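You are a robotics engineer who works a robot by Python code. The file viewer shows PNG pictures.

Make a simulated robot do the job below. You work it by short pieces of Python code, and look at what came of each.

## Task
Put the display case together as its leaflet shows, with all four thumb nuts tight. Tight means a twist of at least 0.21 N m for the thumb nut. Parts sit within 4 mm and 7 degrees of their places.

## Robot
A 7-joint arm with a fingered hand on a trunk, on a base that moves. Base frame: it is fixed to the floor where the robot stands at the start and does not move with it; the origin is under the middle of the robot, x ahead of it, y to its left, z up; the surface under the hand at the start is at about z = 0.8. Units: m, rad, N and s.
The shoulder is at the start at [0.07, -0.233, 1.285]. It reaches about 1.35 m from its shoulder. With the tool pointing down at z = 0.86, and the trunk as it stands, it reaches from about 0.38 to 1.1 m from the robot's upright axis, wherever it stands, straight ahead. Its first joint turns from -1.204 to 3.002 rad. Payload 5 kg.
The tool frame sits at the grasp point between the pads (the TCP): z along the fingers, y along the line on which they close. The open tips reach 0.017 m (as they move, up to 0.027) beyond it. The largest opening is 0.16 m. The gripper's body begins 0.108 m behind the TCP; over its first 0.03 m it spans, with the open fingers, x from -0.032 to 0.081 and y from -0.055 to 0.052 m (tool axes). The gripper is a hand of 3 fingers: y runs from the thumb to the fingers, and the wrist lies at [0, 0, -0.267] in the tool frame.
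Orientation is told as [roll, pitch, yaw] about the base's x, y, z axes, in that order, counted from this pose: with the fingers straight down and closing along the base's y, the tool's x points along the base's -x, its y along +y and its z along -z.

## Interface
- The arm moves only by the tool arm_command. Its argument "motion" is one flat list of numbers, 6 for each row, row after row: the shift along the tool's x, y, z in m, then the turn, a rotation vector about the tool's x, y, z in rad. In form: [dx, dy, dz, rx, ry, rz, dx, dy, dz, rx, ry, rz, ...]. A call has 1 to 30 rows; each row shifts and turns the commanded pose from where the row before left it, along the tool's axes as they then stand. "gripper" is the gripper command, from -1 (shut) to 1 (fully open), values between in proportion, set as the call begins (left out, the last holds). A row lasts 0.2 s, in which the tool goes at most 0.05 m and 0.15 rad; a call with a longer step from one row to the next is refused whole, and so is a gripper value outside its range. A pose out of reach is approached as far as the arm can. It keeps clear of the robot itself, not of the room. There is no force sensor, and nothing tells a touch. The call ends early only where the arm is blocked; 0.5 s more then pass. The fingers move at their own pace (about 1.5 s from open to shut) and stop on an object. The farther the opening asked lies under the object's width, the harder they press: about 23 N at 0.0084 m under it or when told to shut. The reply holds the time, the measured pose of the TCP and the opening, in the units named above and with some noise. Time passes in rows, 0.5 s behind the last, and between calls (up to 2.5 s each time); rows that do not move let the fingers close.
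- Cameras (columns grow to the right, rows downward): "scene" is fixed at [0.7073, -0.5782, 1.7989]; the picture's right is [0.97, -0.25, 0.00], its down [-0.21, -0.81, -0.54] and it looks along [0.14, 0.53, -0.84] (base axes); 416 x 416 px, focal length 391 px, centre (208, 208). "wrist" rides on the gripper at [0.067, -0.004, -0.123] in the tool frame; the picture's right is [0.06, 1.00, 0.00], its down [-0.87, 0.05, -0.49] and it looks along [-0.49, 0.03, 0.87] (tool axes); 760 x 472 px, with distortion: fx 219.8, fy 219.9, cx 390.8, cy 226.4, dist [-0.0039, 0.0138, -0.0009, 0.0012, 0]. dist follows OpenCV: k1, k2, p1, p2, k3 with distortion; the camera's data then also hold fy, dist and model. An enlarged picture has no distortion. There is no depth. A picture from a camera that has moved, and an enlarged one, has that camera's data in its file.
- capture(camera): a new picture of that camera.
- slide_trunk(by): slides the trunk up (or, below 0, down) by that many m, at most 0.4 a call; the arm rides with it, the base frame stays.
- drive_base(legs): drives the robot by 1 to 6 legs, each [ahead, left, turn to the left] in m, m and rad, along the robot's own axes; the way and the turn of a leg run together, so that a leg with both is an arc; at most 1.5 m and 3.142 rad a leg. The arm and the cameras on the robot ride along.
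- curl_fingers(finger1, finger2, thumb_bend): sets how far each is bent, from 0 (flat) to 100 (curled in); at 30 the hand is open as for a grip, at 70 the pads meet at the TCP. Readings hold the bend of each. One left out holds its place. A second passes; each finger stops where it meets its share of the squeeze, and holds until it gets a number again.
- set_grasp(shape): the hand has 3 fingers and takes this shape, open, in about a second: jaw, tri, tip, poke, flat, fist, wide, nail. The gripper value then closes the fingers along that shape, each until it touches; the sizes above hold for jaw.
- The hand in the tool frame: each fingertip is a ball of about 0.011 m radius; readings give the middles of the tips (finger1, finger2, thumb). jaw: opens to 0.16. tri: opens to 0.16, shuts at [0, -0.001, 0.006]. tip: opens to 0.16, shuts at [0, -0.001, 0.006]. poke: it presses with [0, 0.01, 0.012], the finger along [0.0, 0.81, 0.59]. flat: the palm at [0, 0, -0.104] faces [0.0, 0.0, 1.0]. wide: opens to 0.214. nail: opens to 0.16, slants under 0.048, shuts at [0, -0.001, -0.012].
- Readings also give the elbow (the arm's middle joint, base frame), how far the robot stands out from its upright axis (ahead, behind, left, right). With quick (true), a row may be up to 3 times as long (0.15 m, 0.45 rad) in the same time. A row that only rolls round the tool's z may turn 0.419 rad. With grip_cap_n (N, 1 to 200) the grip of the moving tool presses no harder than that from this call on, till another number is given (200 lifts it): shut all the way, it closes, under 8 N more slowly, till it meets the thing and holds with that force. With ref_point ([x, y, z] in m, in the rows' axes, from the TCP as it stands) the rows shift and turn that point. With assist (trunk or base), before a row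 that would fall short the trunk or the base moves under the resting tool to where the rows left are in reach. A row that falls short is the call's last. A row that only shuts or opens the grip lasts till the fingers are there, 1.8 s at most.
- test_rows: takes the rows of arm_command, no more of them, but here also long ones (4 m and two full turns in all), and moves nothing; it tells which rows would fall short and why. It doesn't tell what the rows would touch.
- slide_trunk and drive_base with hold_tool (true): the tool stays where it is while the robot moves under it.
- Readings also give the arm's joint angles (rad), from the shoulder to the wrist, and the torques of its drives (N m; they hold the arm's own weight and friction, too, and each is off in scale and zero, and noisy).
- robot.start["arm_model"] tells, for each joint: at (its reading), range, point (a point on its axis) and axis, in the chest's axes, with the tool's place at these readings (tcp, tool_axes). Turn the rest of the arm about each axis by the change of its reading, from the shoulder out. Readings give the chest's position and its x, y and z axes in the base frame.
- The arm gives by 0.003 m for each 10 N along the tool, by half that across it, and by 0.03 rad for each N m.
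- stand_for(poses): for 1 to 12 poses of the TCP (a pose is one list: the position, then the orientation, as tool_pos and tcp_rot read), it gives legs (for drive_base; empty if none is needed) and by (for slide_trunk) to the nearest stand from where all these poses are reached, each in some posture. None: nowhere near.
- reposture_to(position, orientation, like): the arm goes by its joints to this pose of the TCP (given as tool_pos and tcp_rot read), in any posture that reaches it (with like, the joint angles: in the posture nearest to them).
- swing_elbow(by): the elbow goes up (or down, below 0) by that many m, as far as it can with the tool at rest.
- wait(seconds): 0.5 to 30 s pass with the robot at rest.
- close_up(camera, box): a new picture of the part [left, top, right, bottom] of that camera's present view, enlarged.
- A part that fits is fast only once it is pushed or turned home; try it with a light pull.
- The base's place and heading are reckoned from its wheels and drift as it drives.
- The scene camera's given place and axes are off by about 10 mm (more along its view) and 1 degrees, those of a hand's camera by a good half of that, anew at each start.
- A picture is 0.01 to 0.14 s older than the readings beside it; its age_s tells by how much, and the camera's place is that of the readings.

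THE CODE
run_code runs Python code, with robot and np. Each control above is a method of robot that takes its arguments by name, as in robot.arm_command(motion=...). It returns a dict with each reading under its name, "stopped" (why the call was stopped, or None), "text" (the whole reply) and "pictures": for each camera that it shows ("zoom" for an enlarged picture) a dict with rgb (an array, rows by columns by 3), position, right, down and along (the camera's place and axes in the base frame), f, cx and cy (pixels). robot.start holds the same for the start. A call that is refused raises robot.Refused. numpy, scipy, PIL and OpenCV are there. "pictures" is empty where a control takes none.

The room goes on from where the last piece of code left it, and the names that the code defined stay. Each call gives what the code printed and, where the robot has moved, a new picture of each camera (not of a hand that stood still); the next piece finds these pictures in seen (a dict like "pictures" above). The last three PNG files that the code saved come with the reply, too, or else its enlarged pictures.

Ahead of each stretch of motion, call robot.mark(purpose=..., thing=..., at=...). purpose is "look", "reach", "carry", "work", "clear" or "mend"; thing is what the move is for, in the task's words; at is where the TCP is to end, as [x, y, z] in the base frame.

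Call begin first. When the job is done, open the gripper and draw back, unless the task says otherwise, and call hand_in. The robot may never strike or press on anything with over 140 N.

Request:
begin()

```text
The code runs in /workdir/runs/start0.
t: 0.0
tool_pos: [0.6629, 0.2033, 1.0978]
tcp_rot: [0.001, 0.002, -0.001]
gripper_width: 0.16
shape: jaw
bend: [30.0, 30.0, 30.0]
fingertips: [[0.0151, 0.091, 0.0072], [-0.0147, 0.0902, 0.0068], [-0.0003, -0.0917, 0.005]]
joint angles: [1.969, 0.04, -1.693, 1.672, -1.426, 0.38, 1.635]
joint torques: [50.89, 4.52, 26.69, -12.75, -0.39, -0.11, -0.34]
elbow: [0.5922, -0.2184, 1.499]
trunk travel left (down, up): [-0.675, 0.265]
robot x, y, heading: [0.0001, -0.0002, 0.004]
stands out: [0.715, 0.28, 0.307, 0.313]
chest position: [0.0061, -0.0012, 1.2849]
chest axes: [[1.0, 0.0, -0.0048], [0.0, 1.0, 0.0011], [0.0048, -0.0011, 1.0]]
at 0 s; pictures: scene, wrist
```

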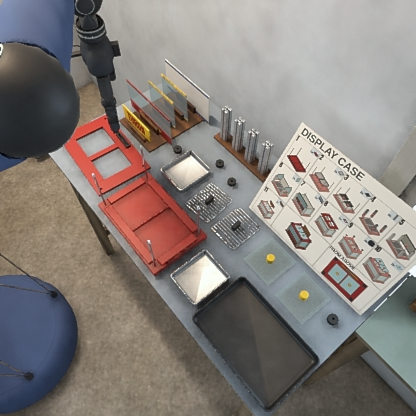

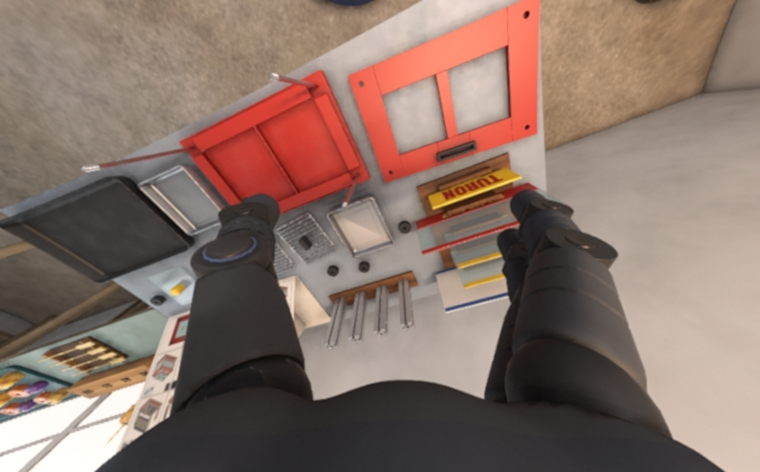

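```python
import numpy as np, cv2
from PIL import Image
print(robot.start.keys())
print(robot.start.get('arm_model'))
def save(p,name):
    Image.fromarray(p['rgb']).save(name)
r=robot.close_up(camera='scene',box=[245,115,416,320])
print(r['text']); z=r['pictures']['zoom']; print(z['rgb'].shape, {k:v for k,v in z.items() if k!='rgb'})
save(z,'a.png')
for k,p in robot.start['pictures'].items(): print(k,{k:v for k,v in p.items() if k!='rgb'})
```

```text
dict_keys(['stopped', 'text', 't', 'tool_pos', 'tcp_rot', 'gripper_width', 'shape', 'bend', 'fingertips', 'joint angles', 'joint torques', 'elbow', 'trunk travel left (down, up)', 'robot x, y, heading', 'stands out', 'chest position', 'chest axes', 'pictures', 'arm_model'])
{'at': [1.96803, 0.04084, -1.69279, 1.67203, -1.42541, 0.38066, 1.63502], 'range': [[-1.15192, 2.96706], [-0.40143, 2.56563], [-2.56563, 2.56563], [0.03491, 2.51327], [-1.46608, 1.46608], [-2.00713, 2.00713], [-3.00197, 3.00197]], 'point': [[0.0639, -0.1439, 0.001], [0.0639, -0.2318, 0.0011], [0.2188, -0.2386, 0.067], [0.5834, -0.2172, 0.217], [0.6147, 0.2053, 0.1735], [0.6503, 0.2074, 0.0864], [0.6508, 0.2073, 0.0314]], 'axis': [[0.0, -1.0, 0.0011], [0.3913, -0.001, -0.9203], [0.9195, -0.0405, 0.391], [-0.3838, 0.1226, 0.9152], [0.9234, 0.06, 0.3792], [-0.0639, 0.998, -0.0022], [0.0084, -0.0017, -1.0]], 'slides': [False, False, False, False, False, False, False], 'tcp': [0.6526, 0.207, -0.1804], 'tool_axes': [[-1.0, 0.0001, -0.0084], [0.0002, 1.0, -0.0017], [0.0084, -0.0017, -1.0]]}
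2.03 times; it has an f, cx and cy of its own
(416, 416, 3) {'position': array([ 0.7073, -0.5782,  1.7989]), 'right': array([ 0.9687, -0.2483,  0.    ]), 'down': array([-0.2082, -0.8123, -0.5449]), 'along': array([ 0.1353,  0.5278, -0.8385]), 'f': 793.6, 'cx': -6.1, 'cy': 188.7, 'age_s': 0.106}
scene {'position': array([ 0.7073, -0.5782,  1.7989]), 'right': array([ 0.9687, -0.2483,  0.    ]), 'down': array([-0.2082, -0.8123, -0.5449]), 'along': array([ 0.1353,  0.5278, -0.8385]), 'f': 391.1, 'cx': 208.0, 'cy': 208.0, 'age_s': 0.106}
wrist {'position': array([0.5961, 0.2001, 1.2214]), 'right': array([-6.240e-02,  9.981e-01, -2.000e-04]), 'down': array([0.8692, 0.0545, 0.4914]), 'along': array([ 0.4904,  0.0305, -0.8709]), 'f': 219.8, 'cx': 390.8, 'cy': 226.4, 'fy': 219.9, 'dist': array([-0.0039,  0.0138, -0.0009,  0.0012,  0.    ]), 'model': 'radial', 'age_s': 0.02}
at 0 s; pictures: a.png
```

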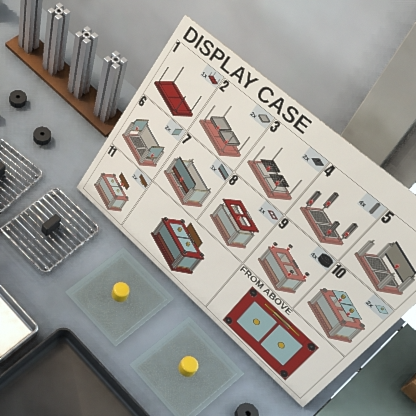

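```python
def zoom(cam,box):
    r=robot.close_up(camera=cam,box=[float(b) for b in box]); return r['pictures']['zoom']
z=zoom('scene',[280,140,349,209]); print(z['rgb'].shape,z['f'],z['cx'],z['cy'])
def mosaic(cam='scene',box=(0,0,416,416),step=64,S=6):
    x0,y0,x1,y1=box
    W=int((x1-x0)*S);H=int((y1-y0)*S)
    out=np.zeros((H,W,3),np.float32); wt=np.zeros((H,W,1),np.float32)
    f0=391.1
    for yy in np.arange(y0,y1,step):
        for xx in np.arange(x0,x1,step):
            bx=min(xx,416-69); by=min(yy,416-69)
            z=zoom(cam,[bx,by,bx+69,by+69])
            s=z['f']/f0
            # zoom px u' = s*(u-208)+cx ; mosaic U=S*(u-x0)
            M=np.array([[S/s,0,S*(208-x0-z['cx']/s)],[0,S/s,S*(208-y0-z['cy']/s)]])
            im=cv2.warpAffine(z['rgb'].astype(np.float32),M,(W,H),flags=cv2.INTER_CUBIC)
            m=np.zeros(z['rgb'].shape[:2],np.float32); m[3:-3,3:-3]=1
            m=cv2.warpAffine(m,M,(W,H))[...,None]
            out+=im*m; wt+=m
    return np.clip(out/np.maximum(wt,1e-3),0,255).astype(np.uint8)
import time; t=time.time()
M0=mosaic(); print(time.time()-t)
Image.fromarray(M0).save('/workdir/runs/start0/M0.png')
Image.fromarray(M0[700:1950,1450:2496]).save('a.png')
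```

```text
(416, 416, 3) 2357.7 -434.1 410.0
42.24739933013916
at 0 s; pictures: a.png
```

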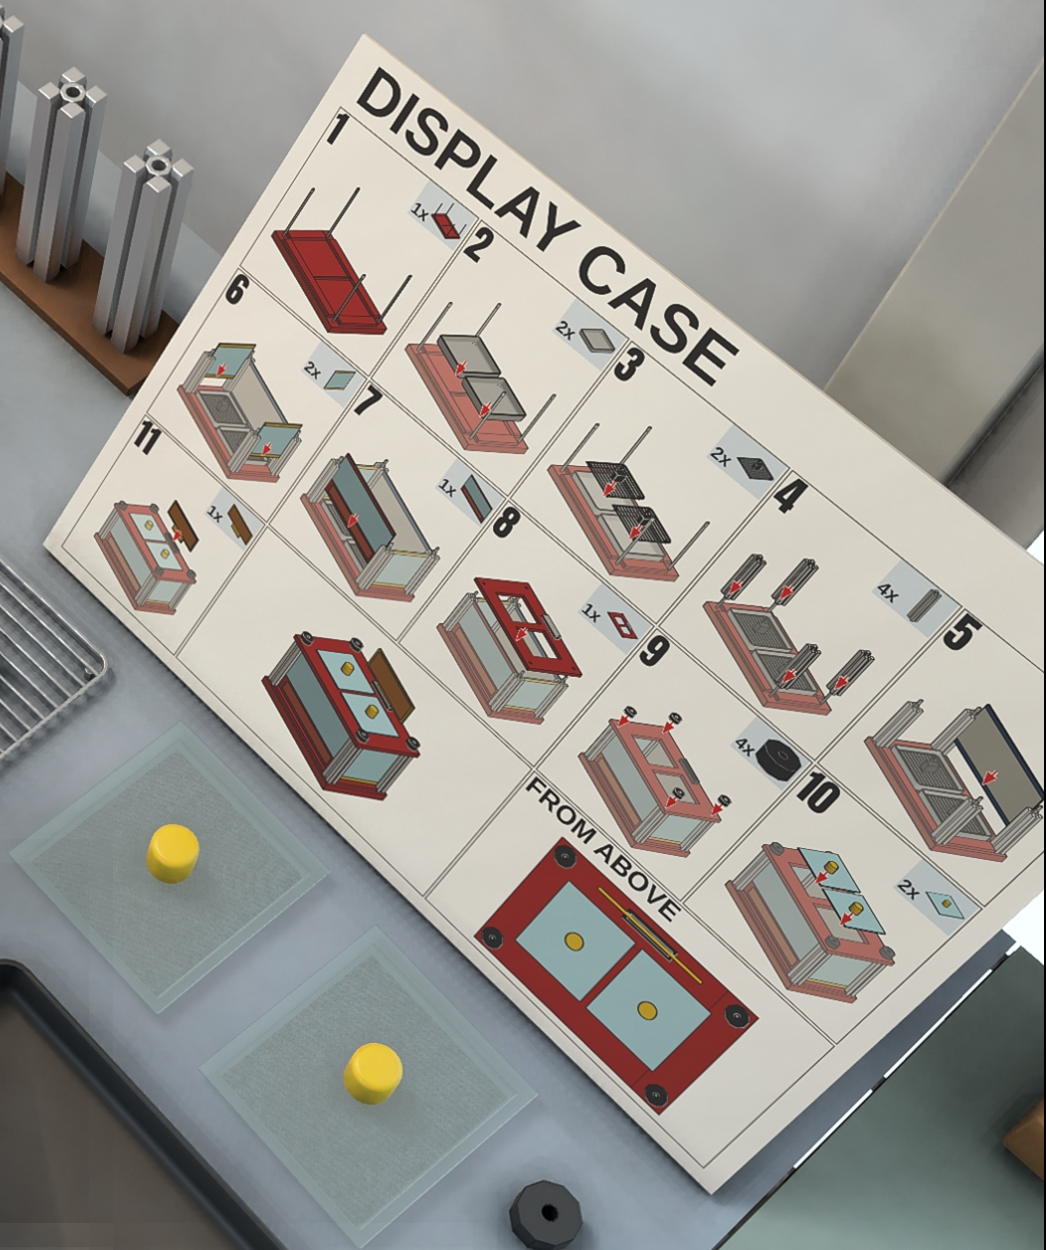

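```python
src=np.float32([[363,34],[44,548],[712,1194]])+[1450,700]
# 4th corner from grid lines: use grid corners
s=np.float32([[342,107],[62,547],[704,1168],[962,609]])+np.float32([1450,700])
# grid: top-left, bottom-left ; right bottom; top of col 5 start
s=np.float32([[342,107],[62,547],[426,897],[791,470]])+np.float32([1450,700])
print(s)
d=np.float32([[20,150],[20,150+3*380],[20+3*400,150+3*380],[20+3*400,150]])
H=cv2.getPerspectiveTransform(s,d)
L=cv2.warpPerspective(M0,H,(2100,1500),flags=cv2.INTER_CUBIC)
Image.fromarray(L).save('a.png')
Image.fromarray(M0[300:1400,300:1400]).save('b.png')
Image.fromarray(M0[900:2000,500:1700]).save('c.png')
```

```text
[[1792.  807.]
 [1512. 1247.]
 [1876. 1597.]
 [2241. 1170.]]
at 0 s; pictures: b.png, c.png
```

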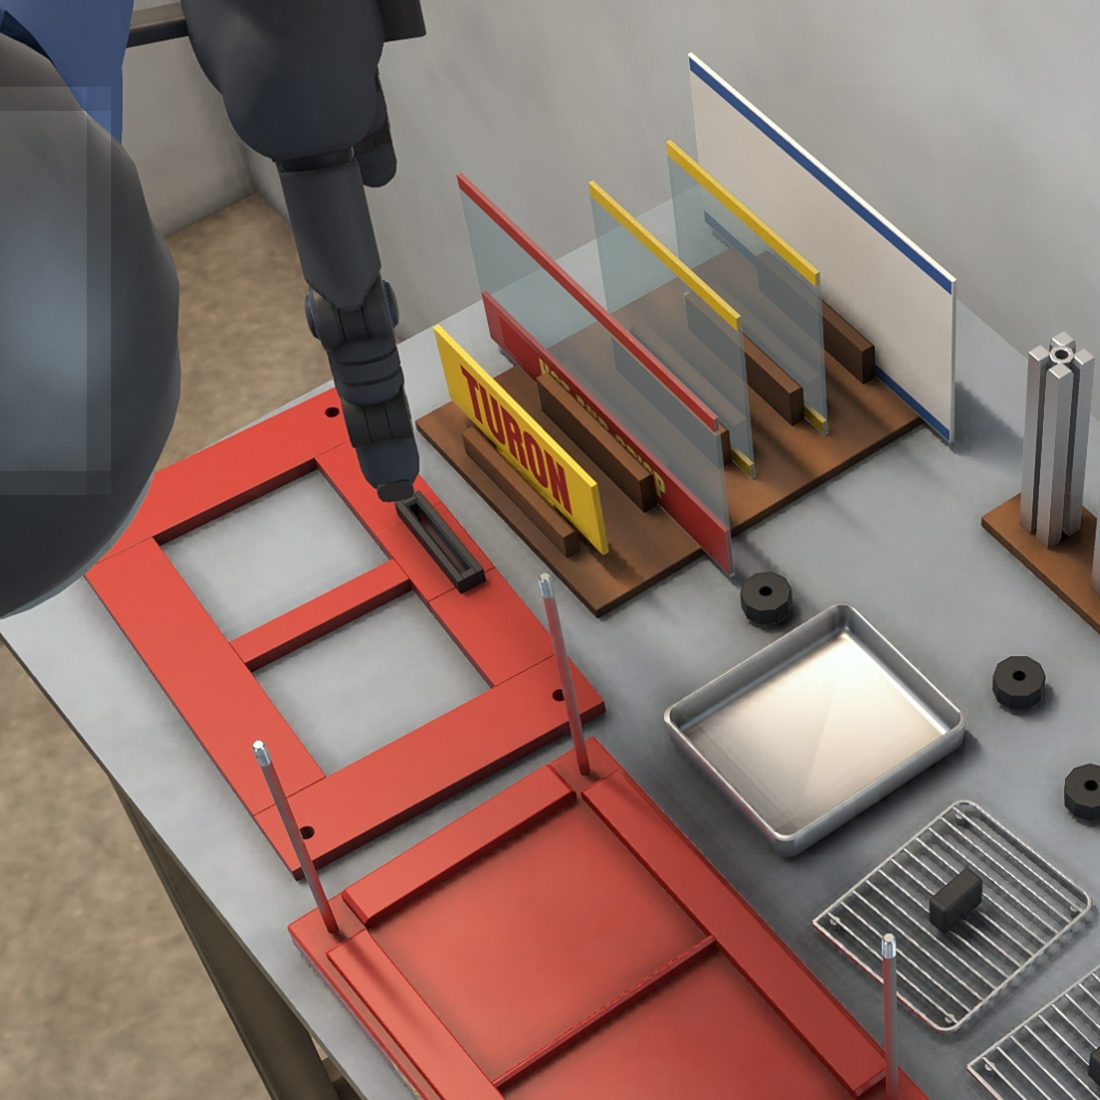

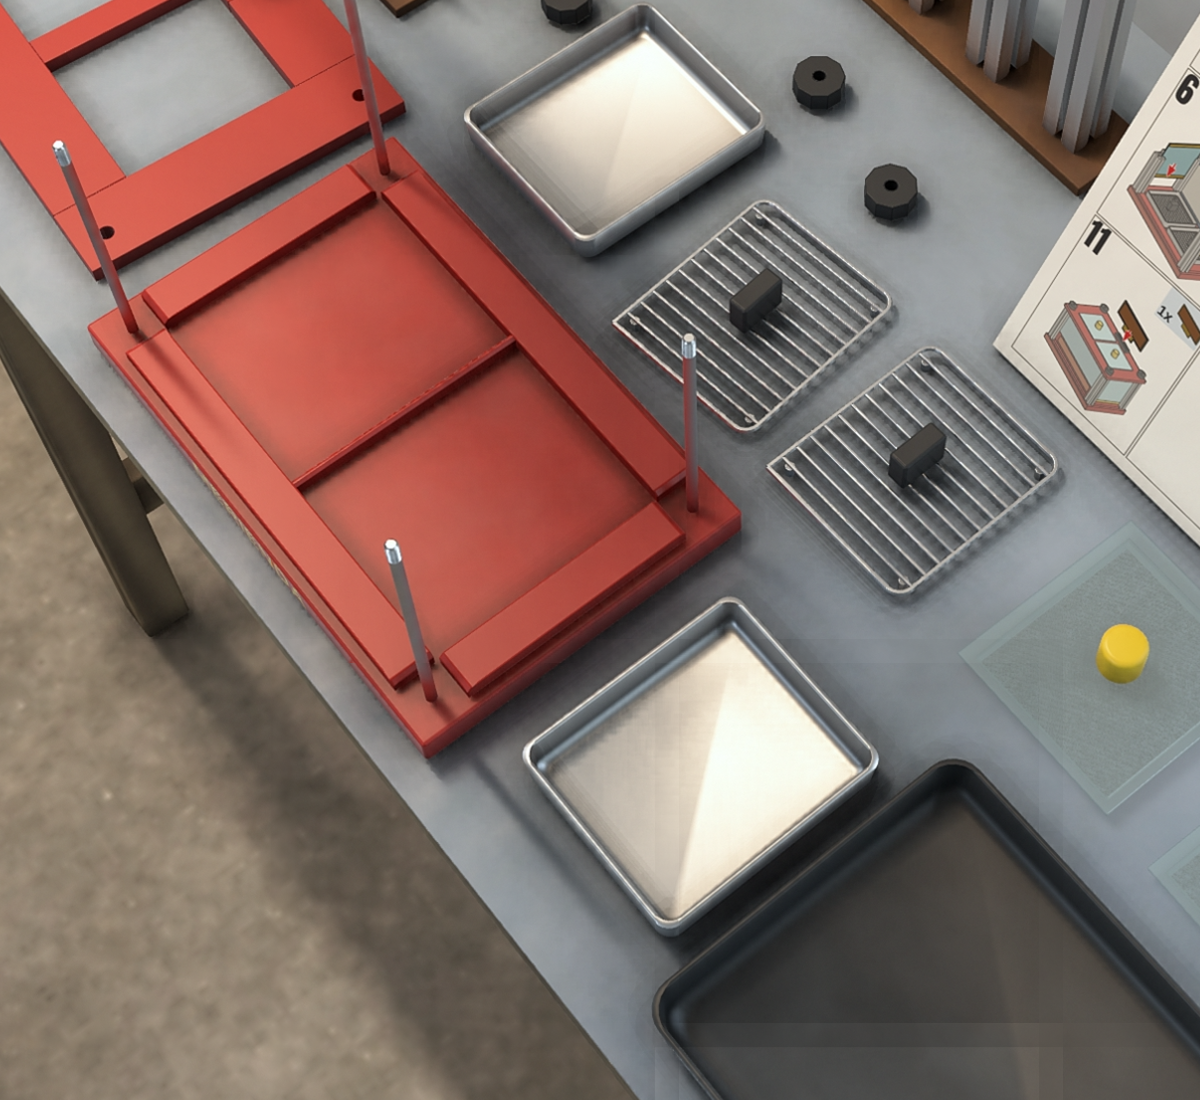

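View /workdir/runs/start0/a.png

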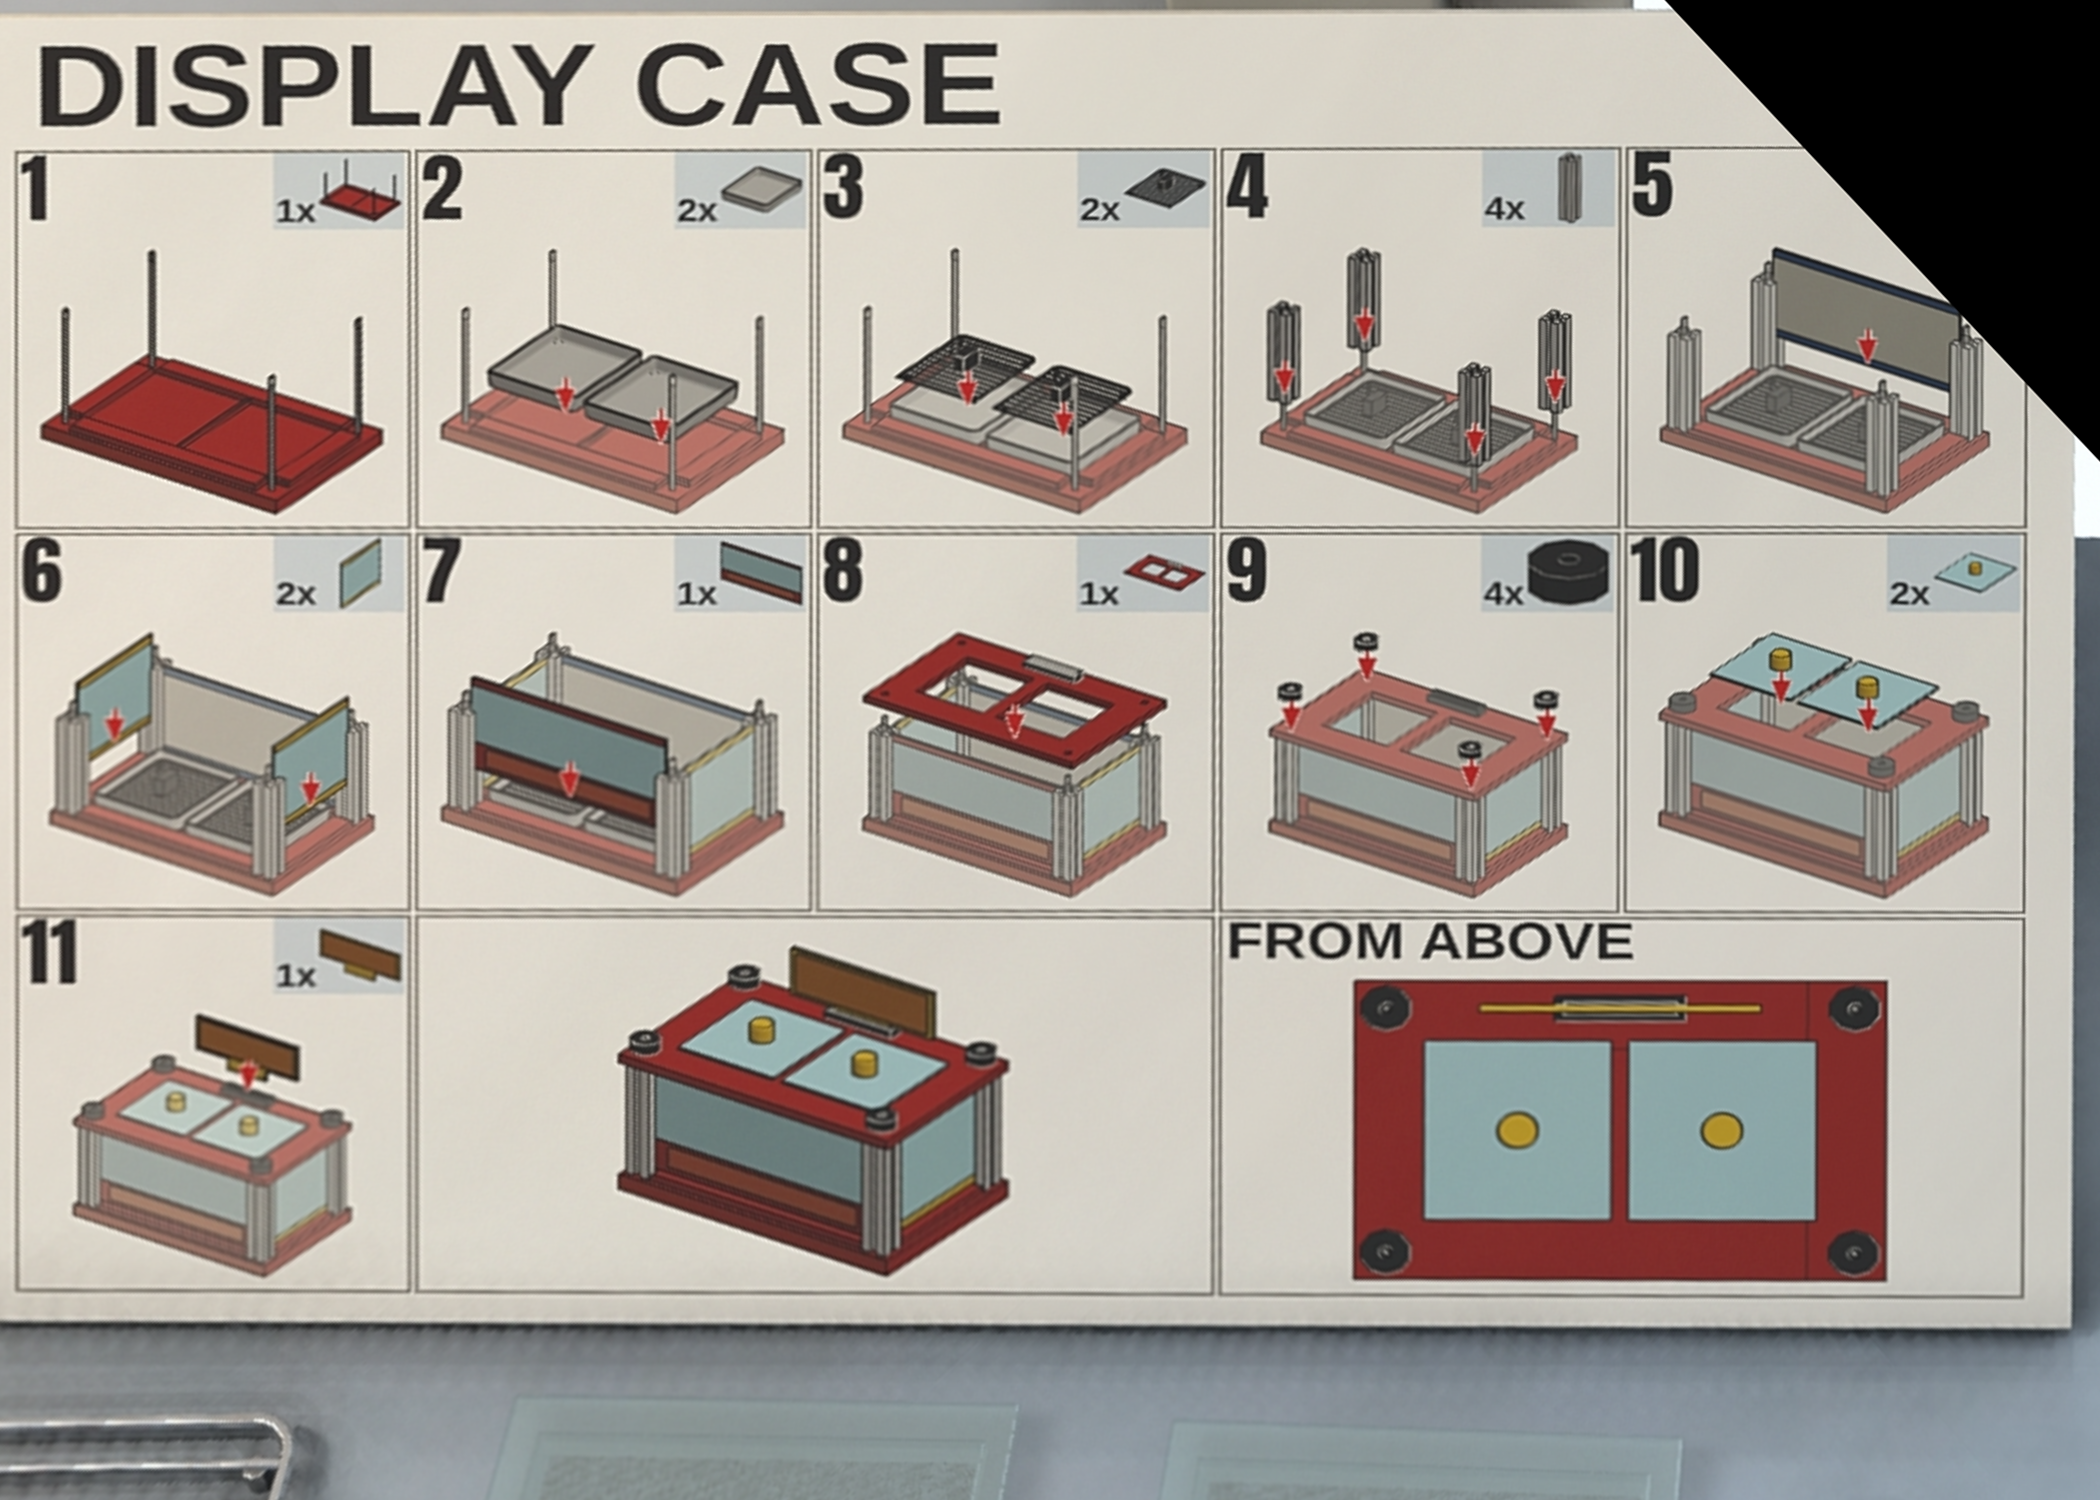

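```python
Image.fromarray(cv2.resize(M0,(1248,1248),interpolation=cv2.INTER_AREA)).save('a.png')
Image.fromarray(M0[500:1300,1100:1900]).save('b.png')
z=zoom('wrist',[160,0,560,360]); print(z['rgb'].shape,{k:v for k,v in z.items() if k!='rgb'})
save(z,'c.png')
```

```text
(473, 760, 3) {'position': array([0.5961, 0.2001, 1.2214]), 'right': array([-6.240e-02,  9.981e-01, -2.000e-04]), 'down': array([0.8692, 0.0545, 0.4914]), 'along': array([ 0.4904,  0.0305, -0.8709]), 'f': 291.0, 'cx': 419.9, 'cy': 295.4, 'age_s': 0.02}
at 0 s; pictures: a.png, b.png, c.png
```

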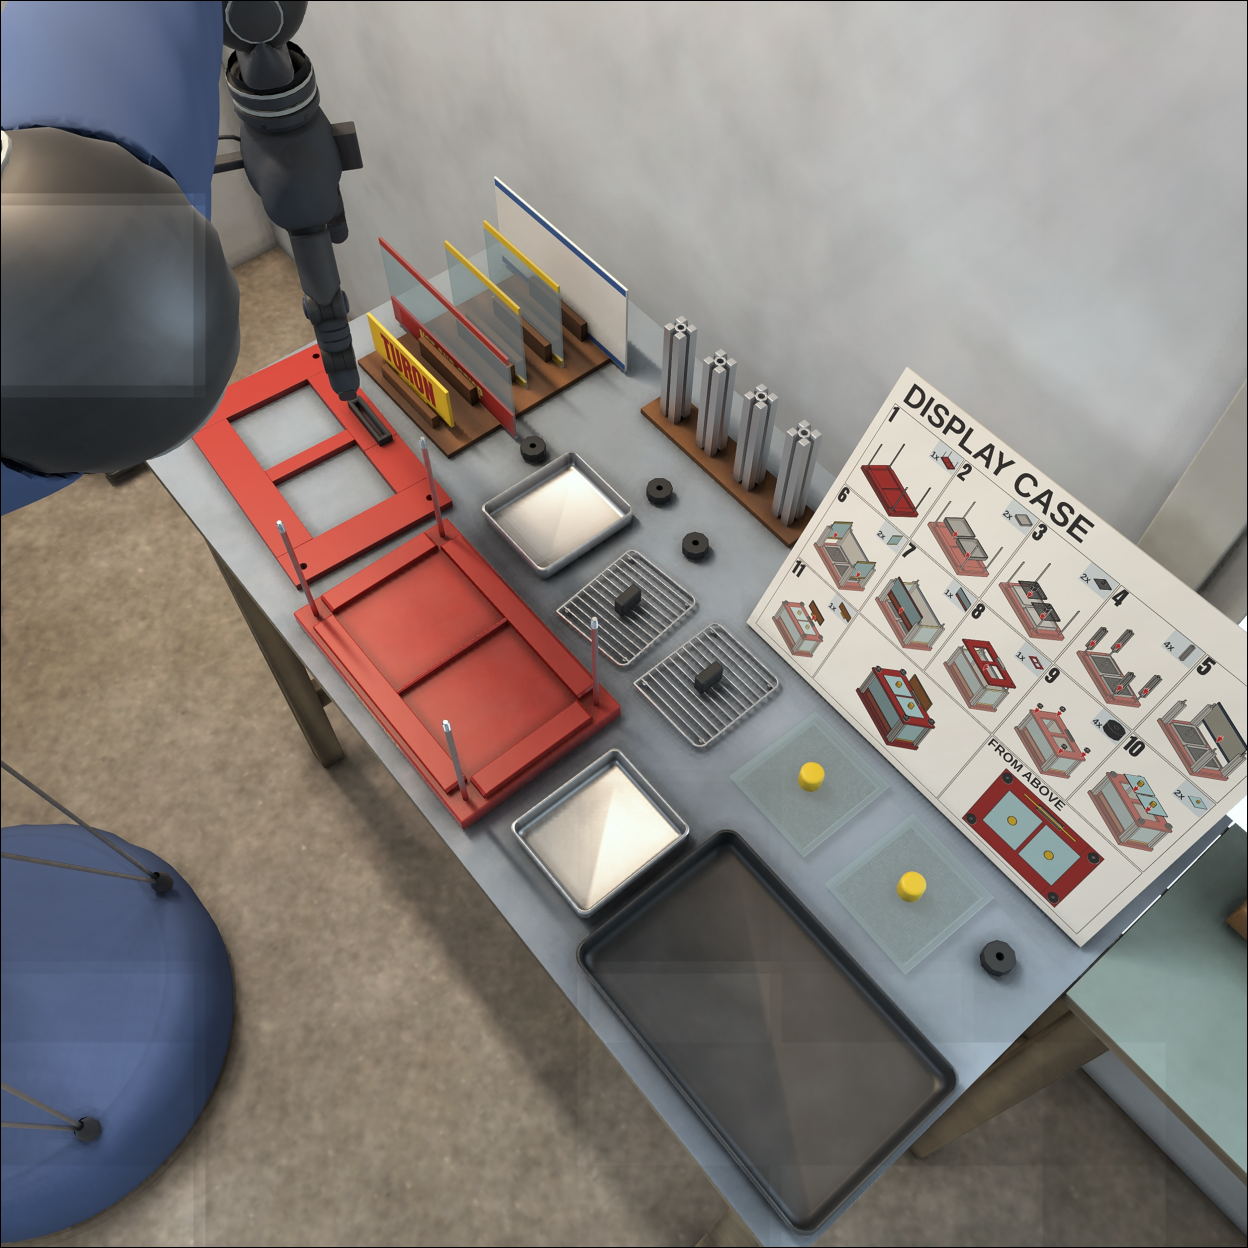

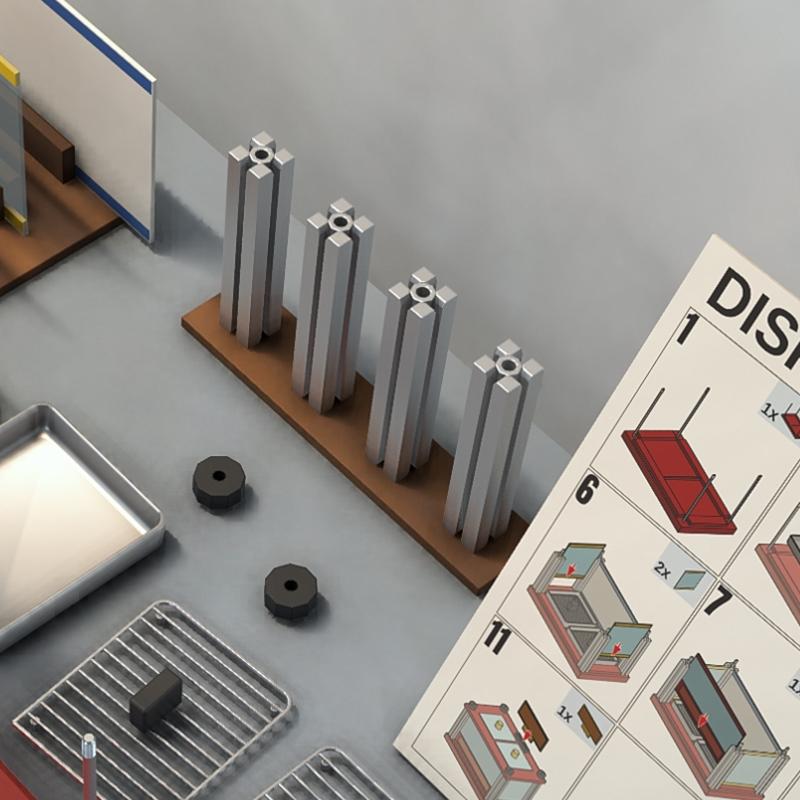

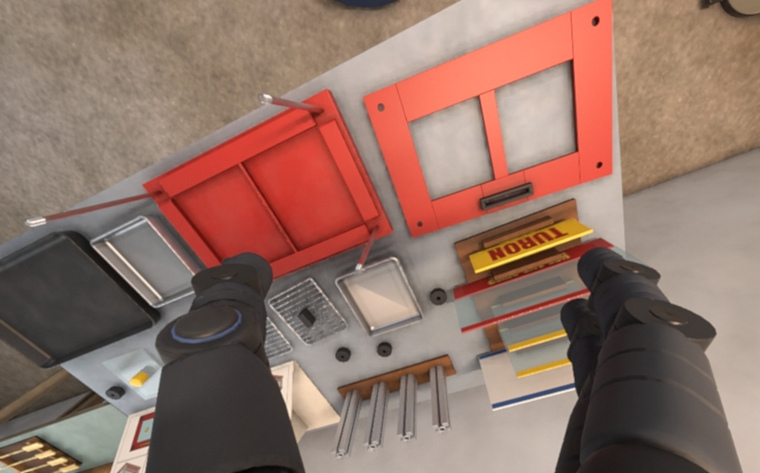

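```python
lib = r'''
import numpy as np, cv2, time, pickle
from PIL import Image, ImageDraw
from scipy.spatial.transform import Rotation as Rot
from scipy.optimize import least_squares
np.set_printoptions(precision=4,suppress=True,linewidth=160)
R0=np.diag([-1.,1,-1])
def rpy2R(r): return Rot.from_euler('xyz',r).as_matrix()@R0
def R2rpy(R): return Rot.from_matrix(R@R0.T).as_euler('xyz')
def camR(p):
    R=np.array([p['right'],p['down'],p['along']],float).T
    U,_,Vt=np.linalg.svd(R); return U@Vt
def proj(c,X):
    X=np.asarray(X,float); q=(X-c['pos'])@c['R']
    return np.stack([c['f']*q[...,0]/q[...,2]+c['cx'],c['f']*q[...,1]/q[...,2]+c['cy']],-1)
def ray(c,uv):
    uv=np.asarray(uv,float)
    d=np.stack([(uv[...,0]-c['cx'])/c['f'],(uv[...,1]-c['cy'])/c['f'],np.ones(uv.shape[:-1])],-1)@c['R'].T
    return d/np.linalg.norm(d,axis=-1,keepdims=True)
def onz(c,uv,z):
    d=ray(c,uv); t=(z-c['pos'][2])/d[...,2]
    return c['pos']+d*t[...,None]
def tri(obs):
    A=np.zeros((3,3));b=np.zeros(3)
    for c,uv in obs:
        d=ray(c,uv);P=np.eye(3)-np.outer(d,d);A+=P;b+=P@c['pos']
    X=np.linalg.solve(A,b)
    return X,[float(np.round(np.linalg.norm(np.cross(X-c['pos'],ray(c,uv)))*1000,2)) for c,uv in obs]
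'''
open('/workdir/runs/start0/lib.py','w').write(lib); exec(lib)
z=zoom('wrist',[300,100,426.67,178.67]); print(z['rgb'].shape,{k:v for k,v in z.items() if k!='rgb'})
z2=zoom('wrist',[100,100,226.67,178.67]); print(z2['rgb'].shape,{k:v for k,v in z2.items() if k!='rgb'})
t=time.time(); z3=zoom('wrist',[300,100,490,218]); print(time.time()-t)
save(z,'a.png');save(z3,'b.png')
```

```text
(473, 760, 3) {'position': array([0.5961, 0.2001, 1.2214]), 'right': array([-0.0624,  0.9981, -0.0002]), 'down': array([0.8692, 0.0545, 0.4914]), 'along': array([ 0.4904,  0.0305, -0.8709]), 'f': 1317.9, 'cx': 544.9, 'cy': 757.2, 'age_s': 0.02}
(473, 760, 3) {'position': array([0.5961, 0.2001, 1.2214]), 'right': array([-0.0624,  0.9981, -0.0002]), 'down': array([0.8692, 0.0545, 0.4914]), 'along': array([ 0.4904,  0.0305, -0.8709]), 'f': 1307.4, 'cx': 1706.4, 'cy': 745.8, 'age_s': 0.02}
0.6962552070617676
at 0 s; pictures: a.png, b.png
```

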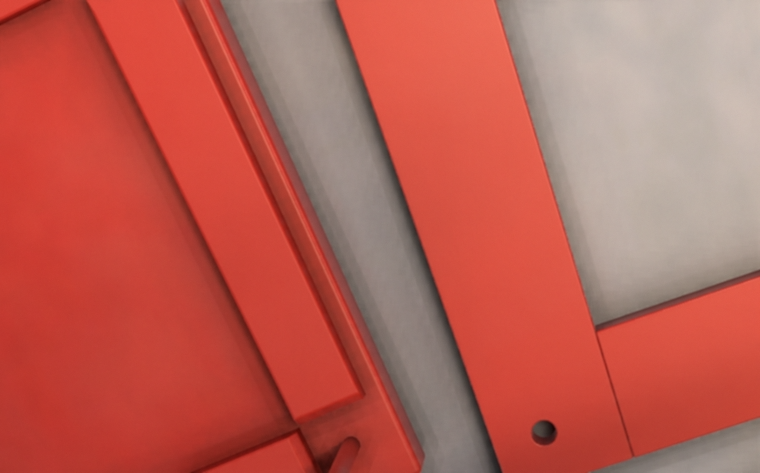

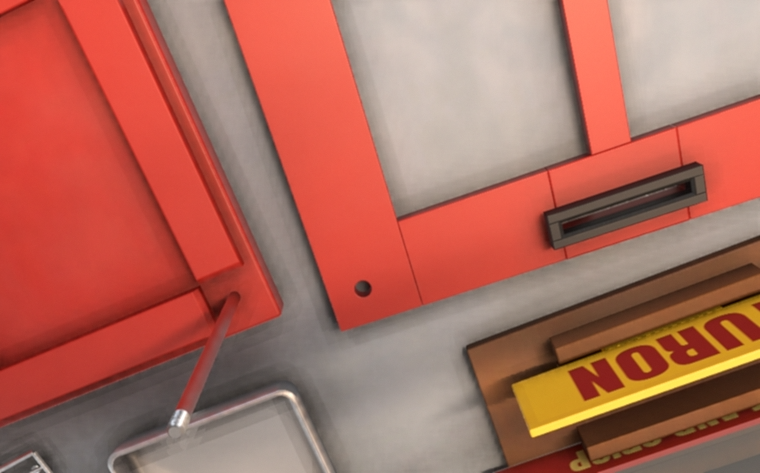

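```python
lib2 = r'''
F0={'scene':391.07,'wrist':219.8}; C0={'scene':(208.,208.),'wrist':(390.8,226.4)}; SZ={'scene':(416,416),'wrist':(760,472)}
SN={}
STATE={'last':robot.start}
def snap(name,cam,box=None,S=6):
    """undistorted mosaic of box (native px) at scale S; index-convention camera"""
    w,h=SZ[cam]
    if box is None: box=(0,0,w,h)
    x0,y0,x1,y1=[float(b) for b in box]
    x0=max(x0,0);y0=max(y0,0);x1=min(x1,w);y1=min(y1,h)
    W=int(round((x1-x0)*S));H=int(round((y1-y0)*S))
    tw,th=w/S,h/S
    f=F0[cam]*S; cx=S*(C0[cam][0]-x0)-.5; cy=S*(C0[cam][1]-y0)-.5
    out=np.zeros((H,W,3),np.float32); wt=np.zeros((H,W,1),np.float32)
    def tiles(a,b,t,lim):
        if b-a<=t+1e-6: return [min(max((a+b-t)/2,0),lim-t)]
        n=int(np.ceil((b-a-t)/(t*0.92)))+1
        return list(np.linspace(a,b-t,n))
    for by in tiles(y0,y1,th,h):
        for bx in tiles(x0,x1,tw,w):
            z=robot.close_up(camera=cam,box=[float(bx),float(by),float(min(bx+tw,w)),float(min(by+th,h))])['pictures']['zoom']
            k=f/z['f']
            M=np.array([[k,0,cx-k*(z['cx']-.5)],[0,k,cy-k*(z['cy']-.5)]])
            im=cv2.warpAffine(z['rgb'].astype(np.float32),M,(W,H),flags=cv2.INTER_CUBIC,borderMode=cv2.BORDER_REPLICATE)
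            hh,ww=z['rgb'].shape[:2]
            m=np.minimum(np.minimum(np.arange(ww)+1,ww-np.arange(ww))[None,:],np.minimum(np.arange(hh)+1,hh-np.arange(hh))[:,None]).astype(np.float32)
            m=cv2.warpAffine(m,M,(W,H))[...,None]
            out+=im*m; wt+=m
    img=np.clip(out/np.maximum(wt,1e-3),0,255).astype(np.uint8)
    s=dict(name=name,cam=cam,img=img,f=f,cx=cx,cy=cy,pos0=np.array(z['position'],float),R0=camR(z),box=(x0,y0,x1,y1),S=S,
           tcp=np.array(STATE['last']['tool_pos']),rpy=np.array(STATE['last']['tcp_rot']))
    SN[name]=s
    return s
CAL={'scene':np.zeros(6),'wrist':np.zeros(6)}   # shift (cam axes), rotvec (cam axes)
def C(s,cal=None):
    if isinstance(s,str): s=SN[s]
    k=(cal or CAL)[s['cam']]
    d=s.get('d',np.zeros(6))
    R=s['R0']@Rot.from_rotvec(k[3:]+d[3:]).as_matrix()
    return dict(pos=s['pos0']+s['R0']@(k[:3]+d[:3]),R=R,f=s['f'],cx=s['cx'],cy=s['cy'])
def show(img,fn='a.png'):
    Image.fromarray(np.ascontiguousarray(img)).save(fn)
def crop(s,uv,r=40,k=4,marks=(),grid=True):
    if isinstance(s,str): s=SN[s]
    u,v=int(round(uv[0])),int(round(uv[1]))
    M=np.array([[k,0,-k*(u-r)],[0,k,-k*(v-r)]],float)
    im=cv2.warpAffine(s['img'],M,(2*r*k,2*r*k),flags=cv2.INTER_CUBIC)
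    if grid:
        st=10 if r<=40 else (20 if r<=100 else 50)
        for a in range((u-r)//st*st+st,u+r,st):
            x=(a-u+r)*k; cv2.line(im,(x,0),(x,6),(0,255,0),1)
            if (a//st)%2==0: cv2.putText(im,str(a),(x-14,17),0,0.36,(0,255,0),1,cv2.LINE_AA)
        for a in range((v-r)//st*st+st,v+r,st):
            y=(a-v+r)*k; cv2.line(im,(0,y),(6,y),(0,255,0),1)
            if (a//st)%2==0: cv2.putText(im,str(a),(8,y+4),0,0.36,(0,255,0),1,cv2.LINE_AA)
    for m in marks:
        x,y=(m[0]-u+r)*k,(m[1]-v+r)*k
        cv2.drawMarker(im,(int(round(x)),int(round(y))),(0,255,255),cv2.MARKER_CROSS,11,1)
    return im
def sheet(ims,n=4):
    h=max(i.shape[0] for i in ims);w=max(i.shape[1] for i in ims)
    rows=(len(ims)+n-1)//n
    o=np.full((rows*(h+3),min(n,len(ims))*(w+3),3),255,np.uint8)
    for j,i in enumerate(ims): o[j//n*(h+3):j//n*(h+3)+i.shape[0],j%n*(w+3):j%n*(w+3)+i.shape[1]]=i
    return o
'''
open('lib2.py','w').write(lib2); exec(lib2)
SN['s0']=dict(name='s0',cam='scene',img=M0,f=391.07*6,cx=208*6-.5,cy=208*6-.5,pos0=np.array(robot.start['pictures']['scene']['position']),R0=camR(robot.start['pictures']['scene']),box=(0,0,416,416),S=6)
w0=snap('w0','wrist',(60,0,570,360),S=5)
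print(w0['img'].shape)
show(w0['img'][250:1800,0:1700],'a.png'); show(w0['img'][0:1650,1350:2550],'b.png')
```

```text
(1800, 2550, 3)
at 0 s; pictures: a.png, b.png
```

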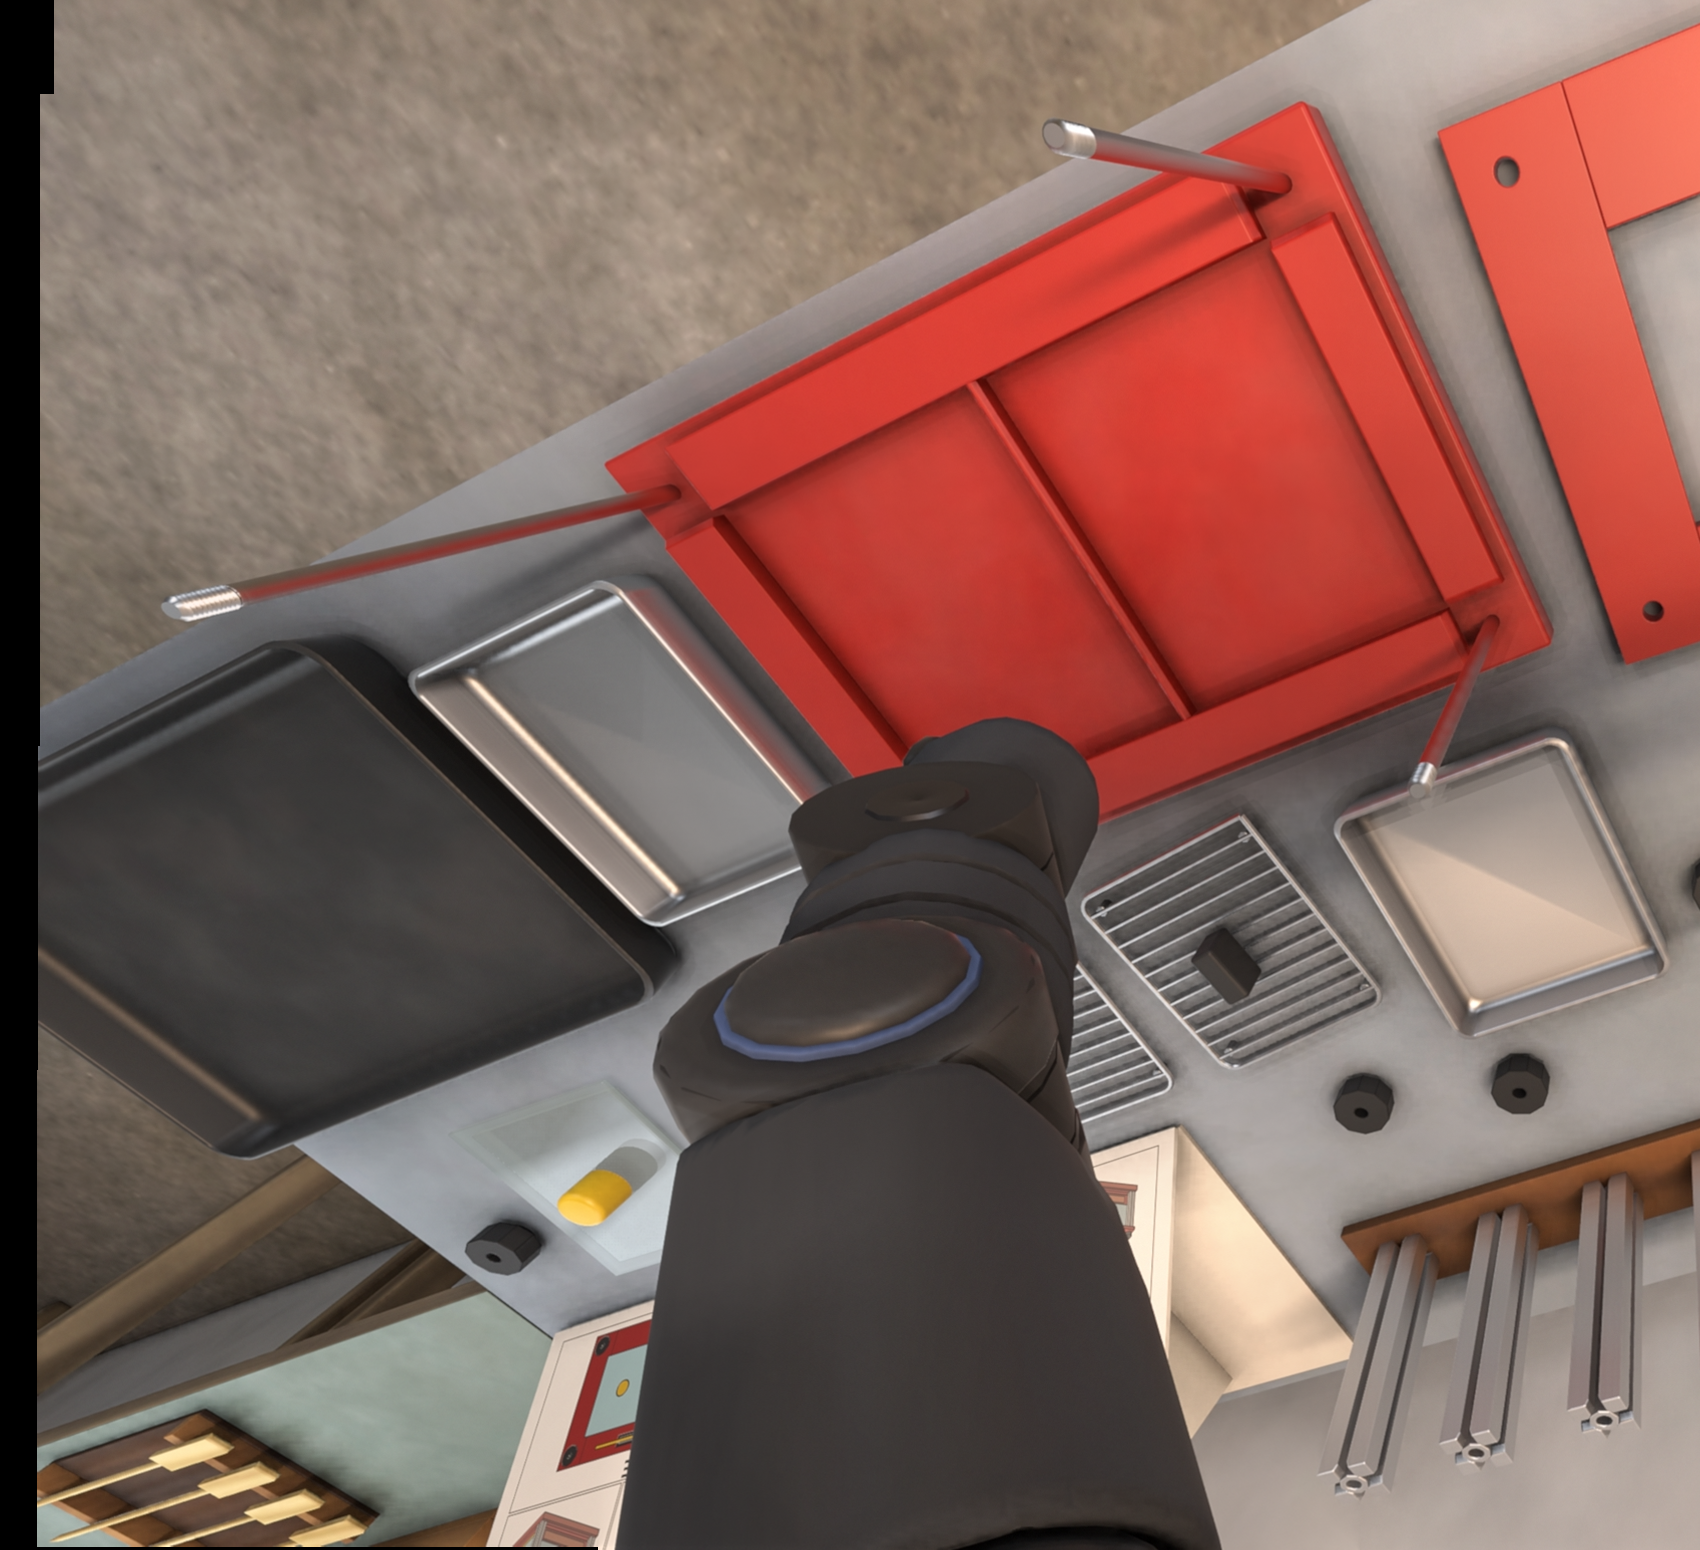

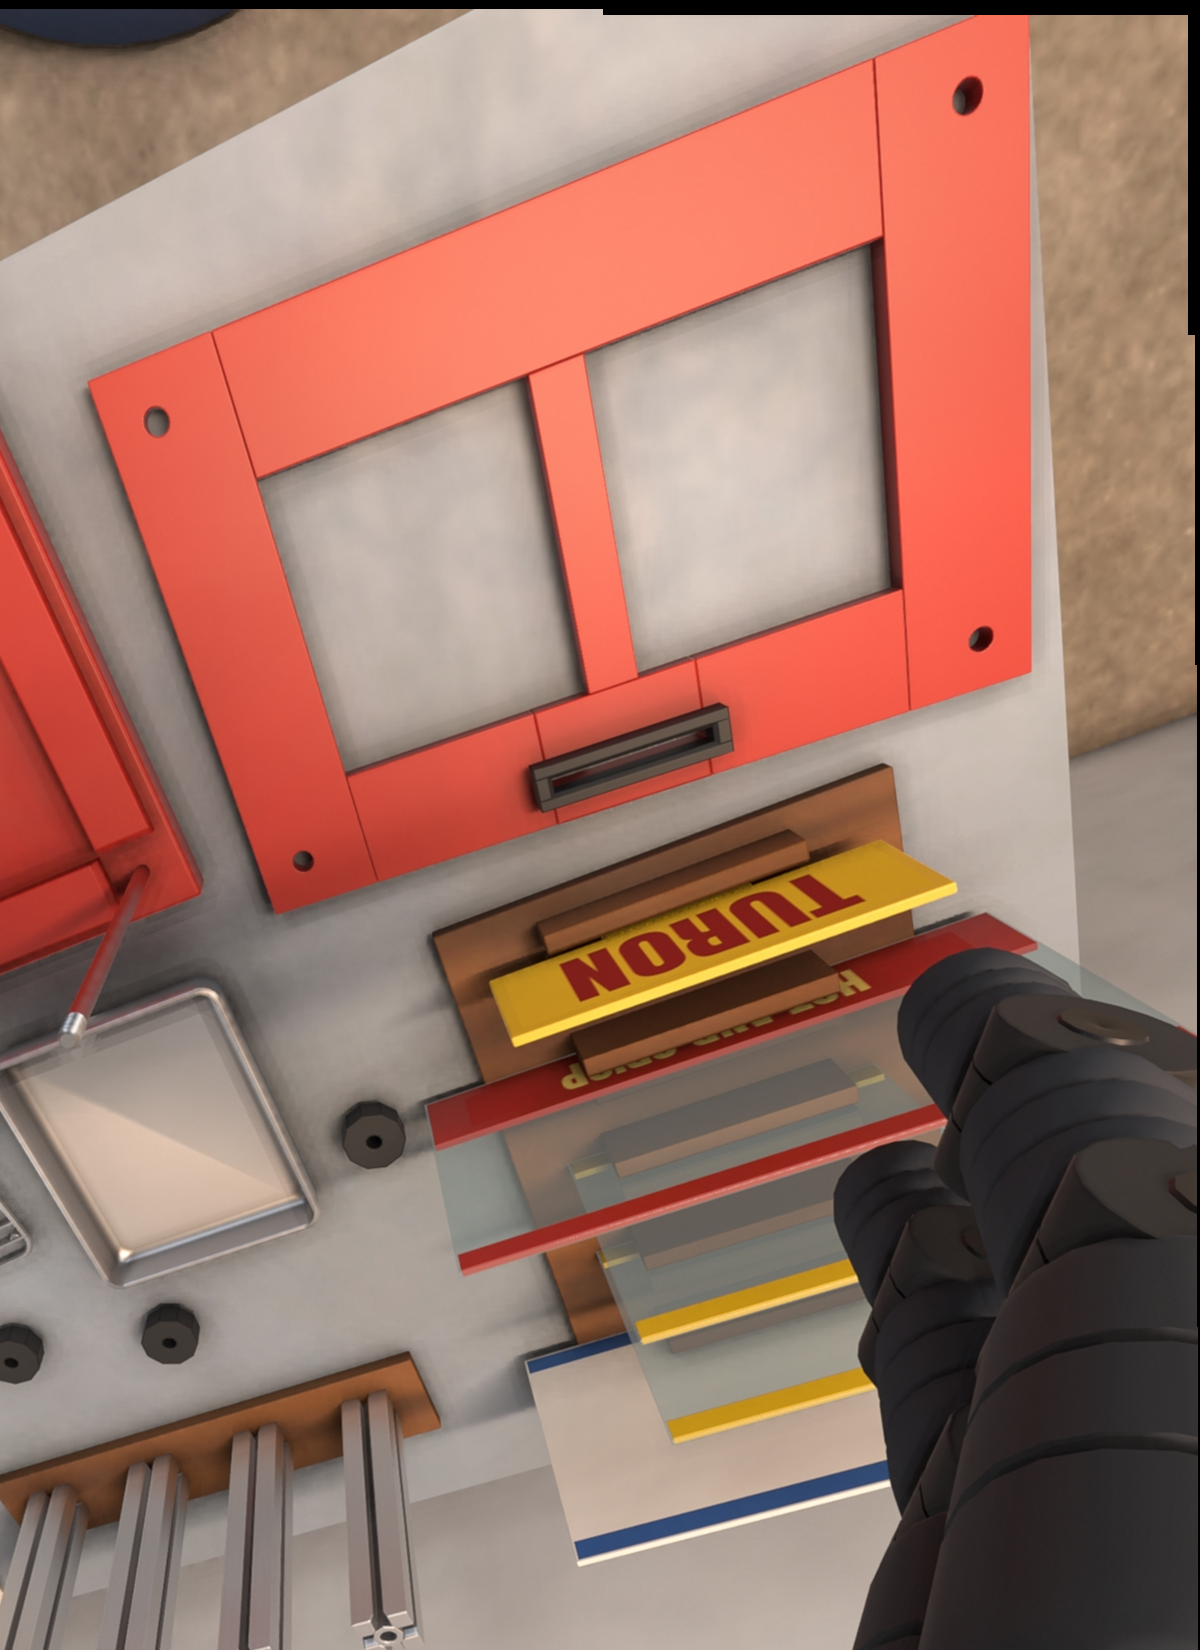

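```python
OBS={}
def ob(n,s,uv): OBS.setdefault(n,{})[s]=np.array(uv,float)
pts={'rFL':((559,1045),(1054,386)),'rBL':((845,877),(1421,1039)),'rFR':((891,1444),(170,859)),
'hFR':((606,1132),(1506,421)),'hBR':((858,995),(1653,860)),'hBL':((631,712),(2331,638)),
'n1':((1065,891),(1724,1141)),'n2':((1319,976),(1519,1342)),'n3':((1391,1085),(1361,1362)),'n4':((1999,1912),(493,1508)),
'p1':((1362,655),(1738,1636)),'p2':((1440,722),(1604,1670)),'p3':((1522,792),(1474,1703)),'p4':((1608,865),(1352,1734))}
for n,(a,b) in pts.items(): ob(n,'s0',a); ob(n,'w0',b)
def check(items,r=20,k=4,n=7):
    ims=[]
    for nm,s in items:
        im=crop(s,OBS[nm][s],r,k,[OBS[nm][s]],grid=False); cv2.putText(im,nm+' '+s,(2,12),0,0.45,(0,255,0),1,cv2.LINE_AA); ims.append(im)
    return sheet(ims,n)
show(check([(n,s) for s in ('s0','w0') for n in pts],r=20,k=5))
for n in pts: print(n,*tri([(C(s),uv) for s,uv in OBS[n].items()]))
```

```text
rFL [0.5797 0.0985 1.0005] [4.47, 4.47]
rBL [0.7048 0.1573 1.0029] [5.36, 5.36]
rFR [ 0.6812 -0.119   0.9834] [1.0, 1.0]
hFR [0.5731 0.1575 0.8598] [3.81, 3.81]
hBR [0.6998 0.2074 0.8629] [4.15, 4.15]
hBL [0.6163 0.3682 0.9287] [3.93, 3.93]
n1 [0.8123 0.2448 0.8611] [10.54, 10.54]
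n2 [0.9298 0.1657 0.8467] [11.4, 11.4]
n3 [0.9482 0.0928 0.8426] [10.09, 10.09]
n4 [ 1.0823 -0.3663  0.8259] [3.99, 3.99]
p1 [0.9782 0.265  0.9591] [15.97, 15.97]
p2 [1.0036 0.2135 0.9572] [14.91, 14.91]
p3 [1.0291 0.1611 0.9557] [14.04, 14.04]
p4 [1.0554 0.109  0.9536] [13.11, 13.11]
at 0 s; pictures: a.png
```

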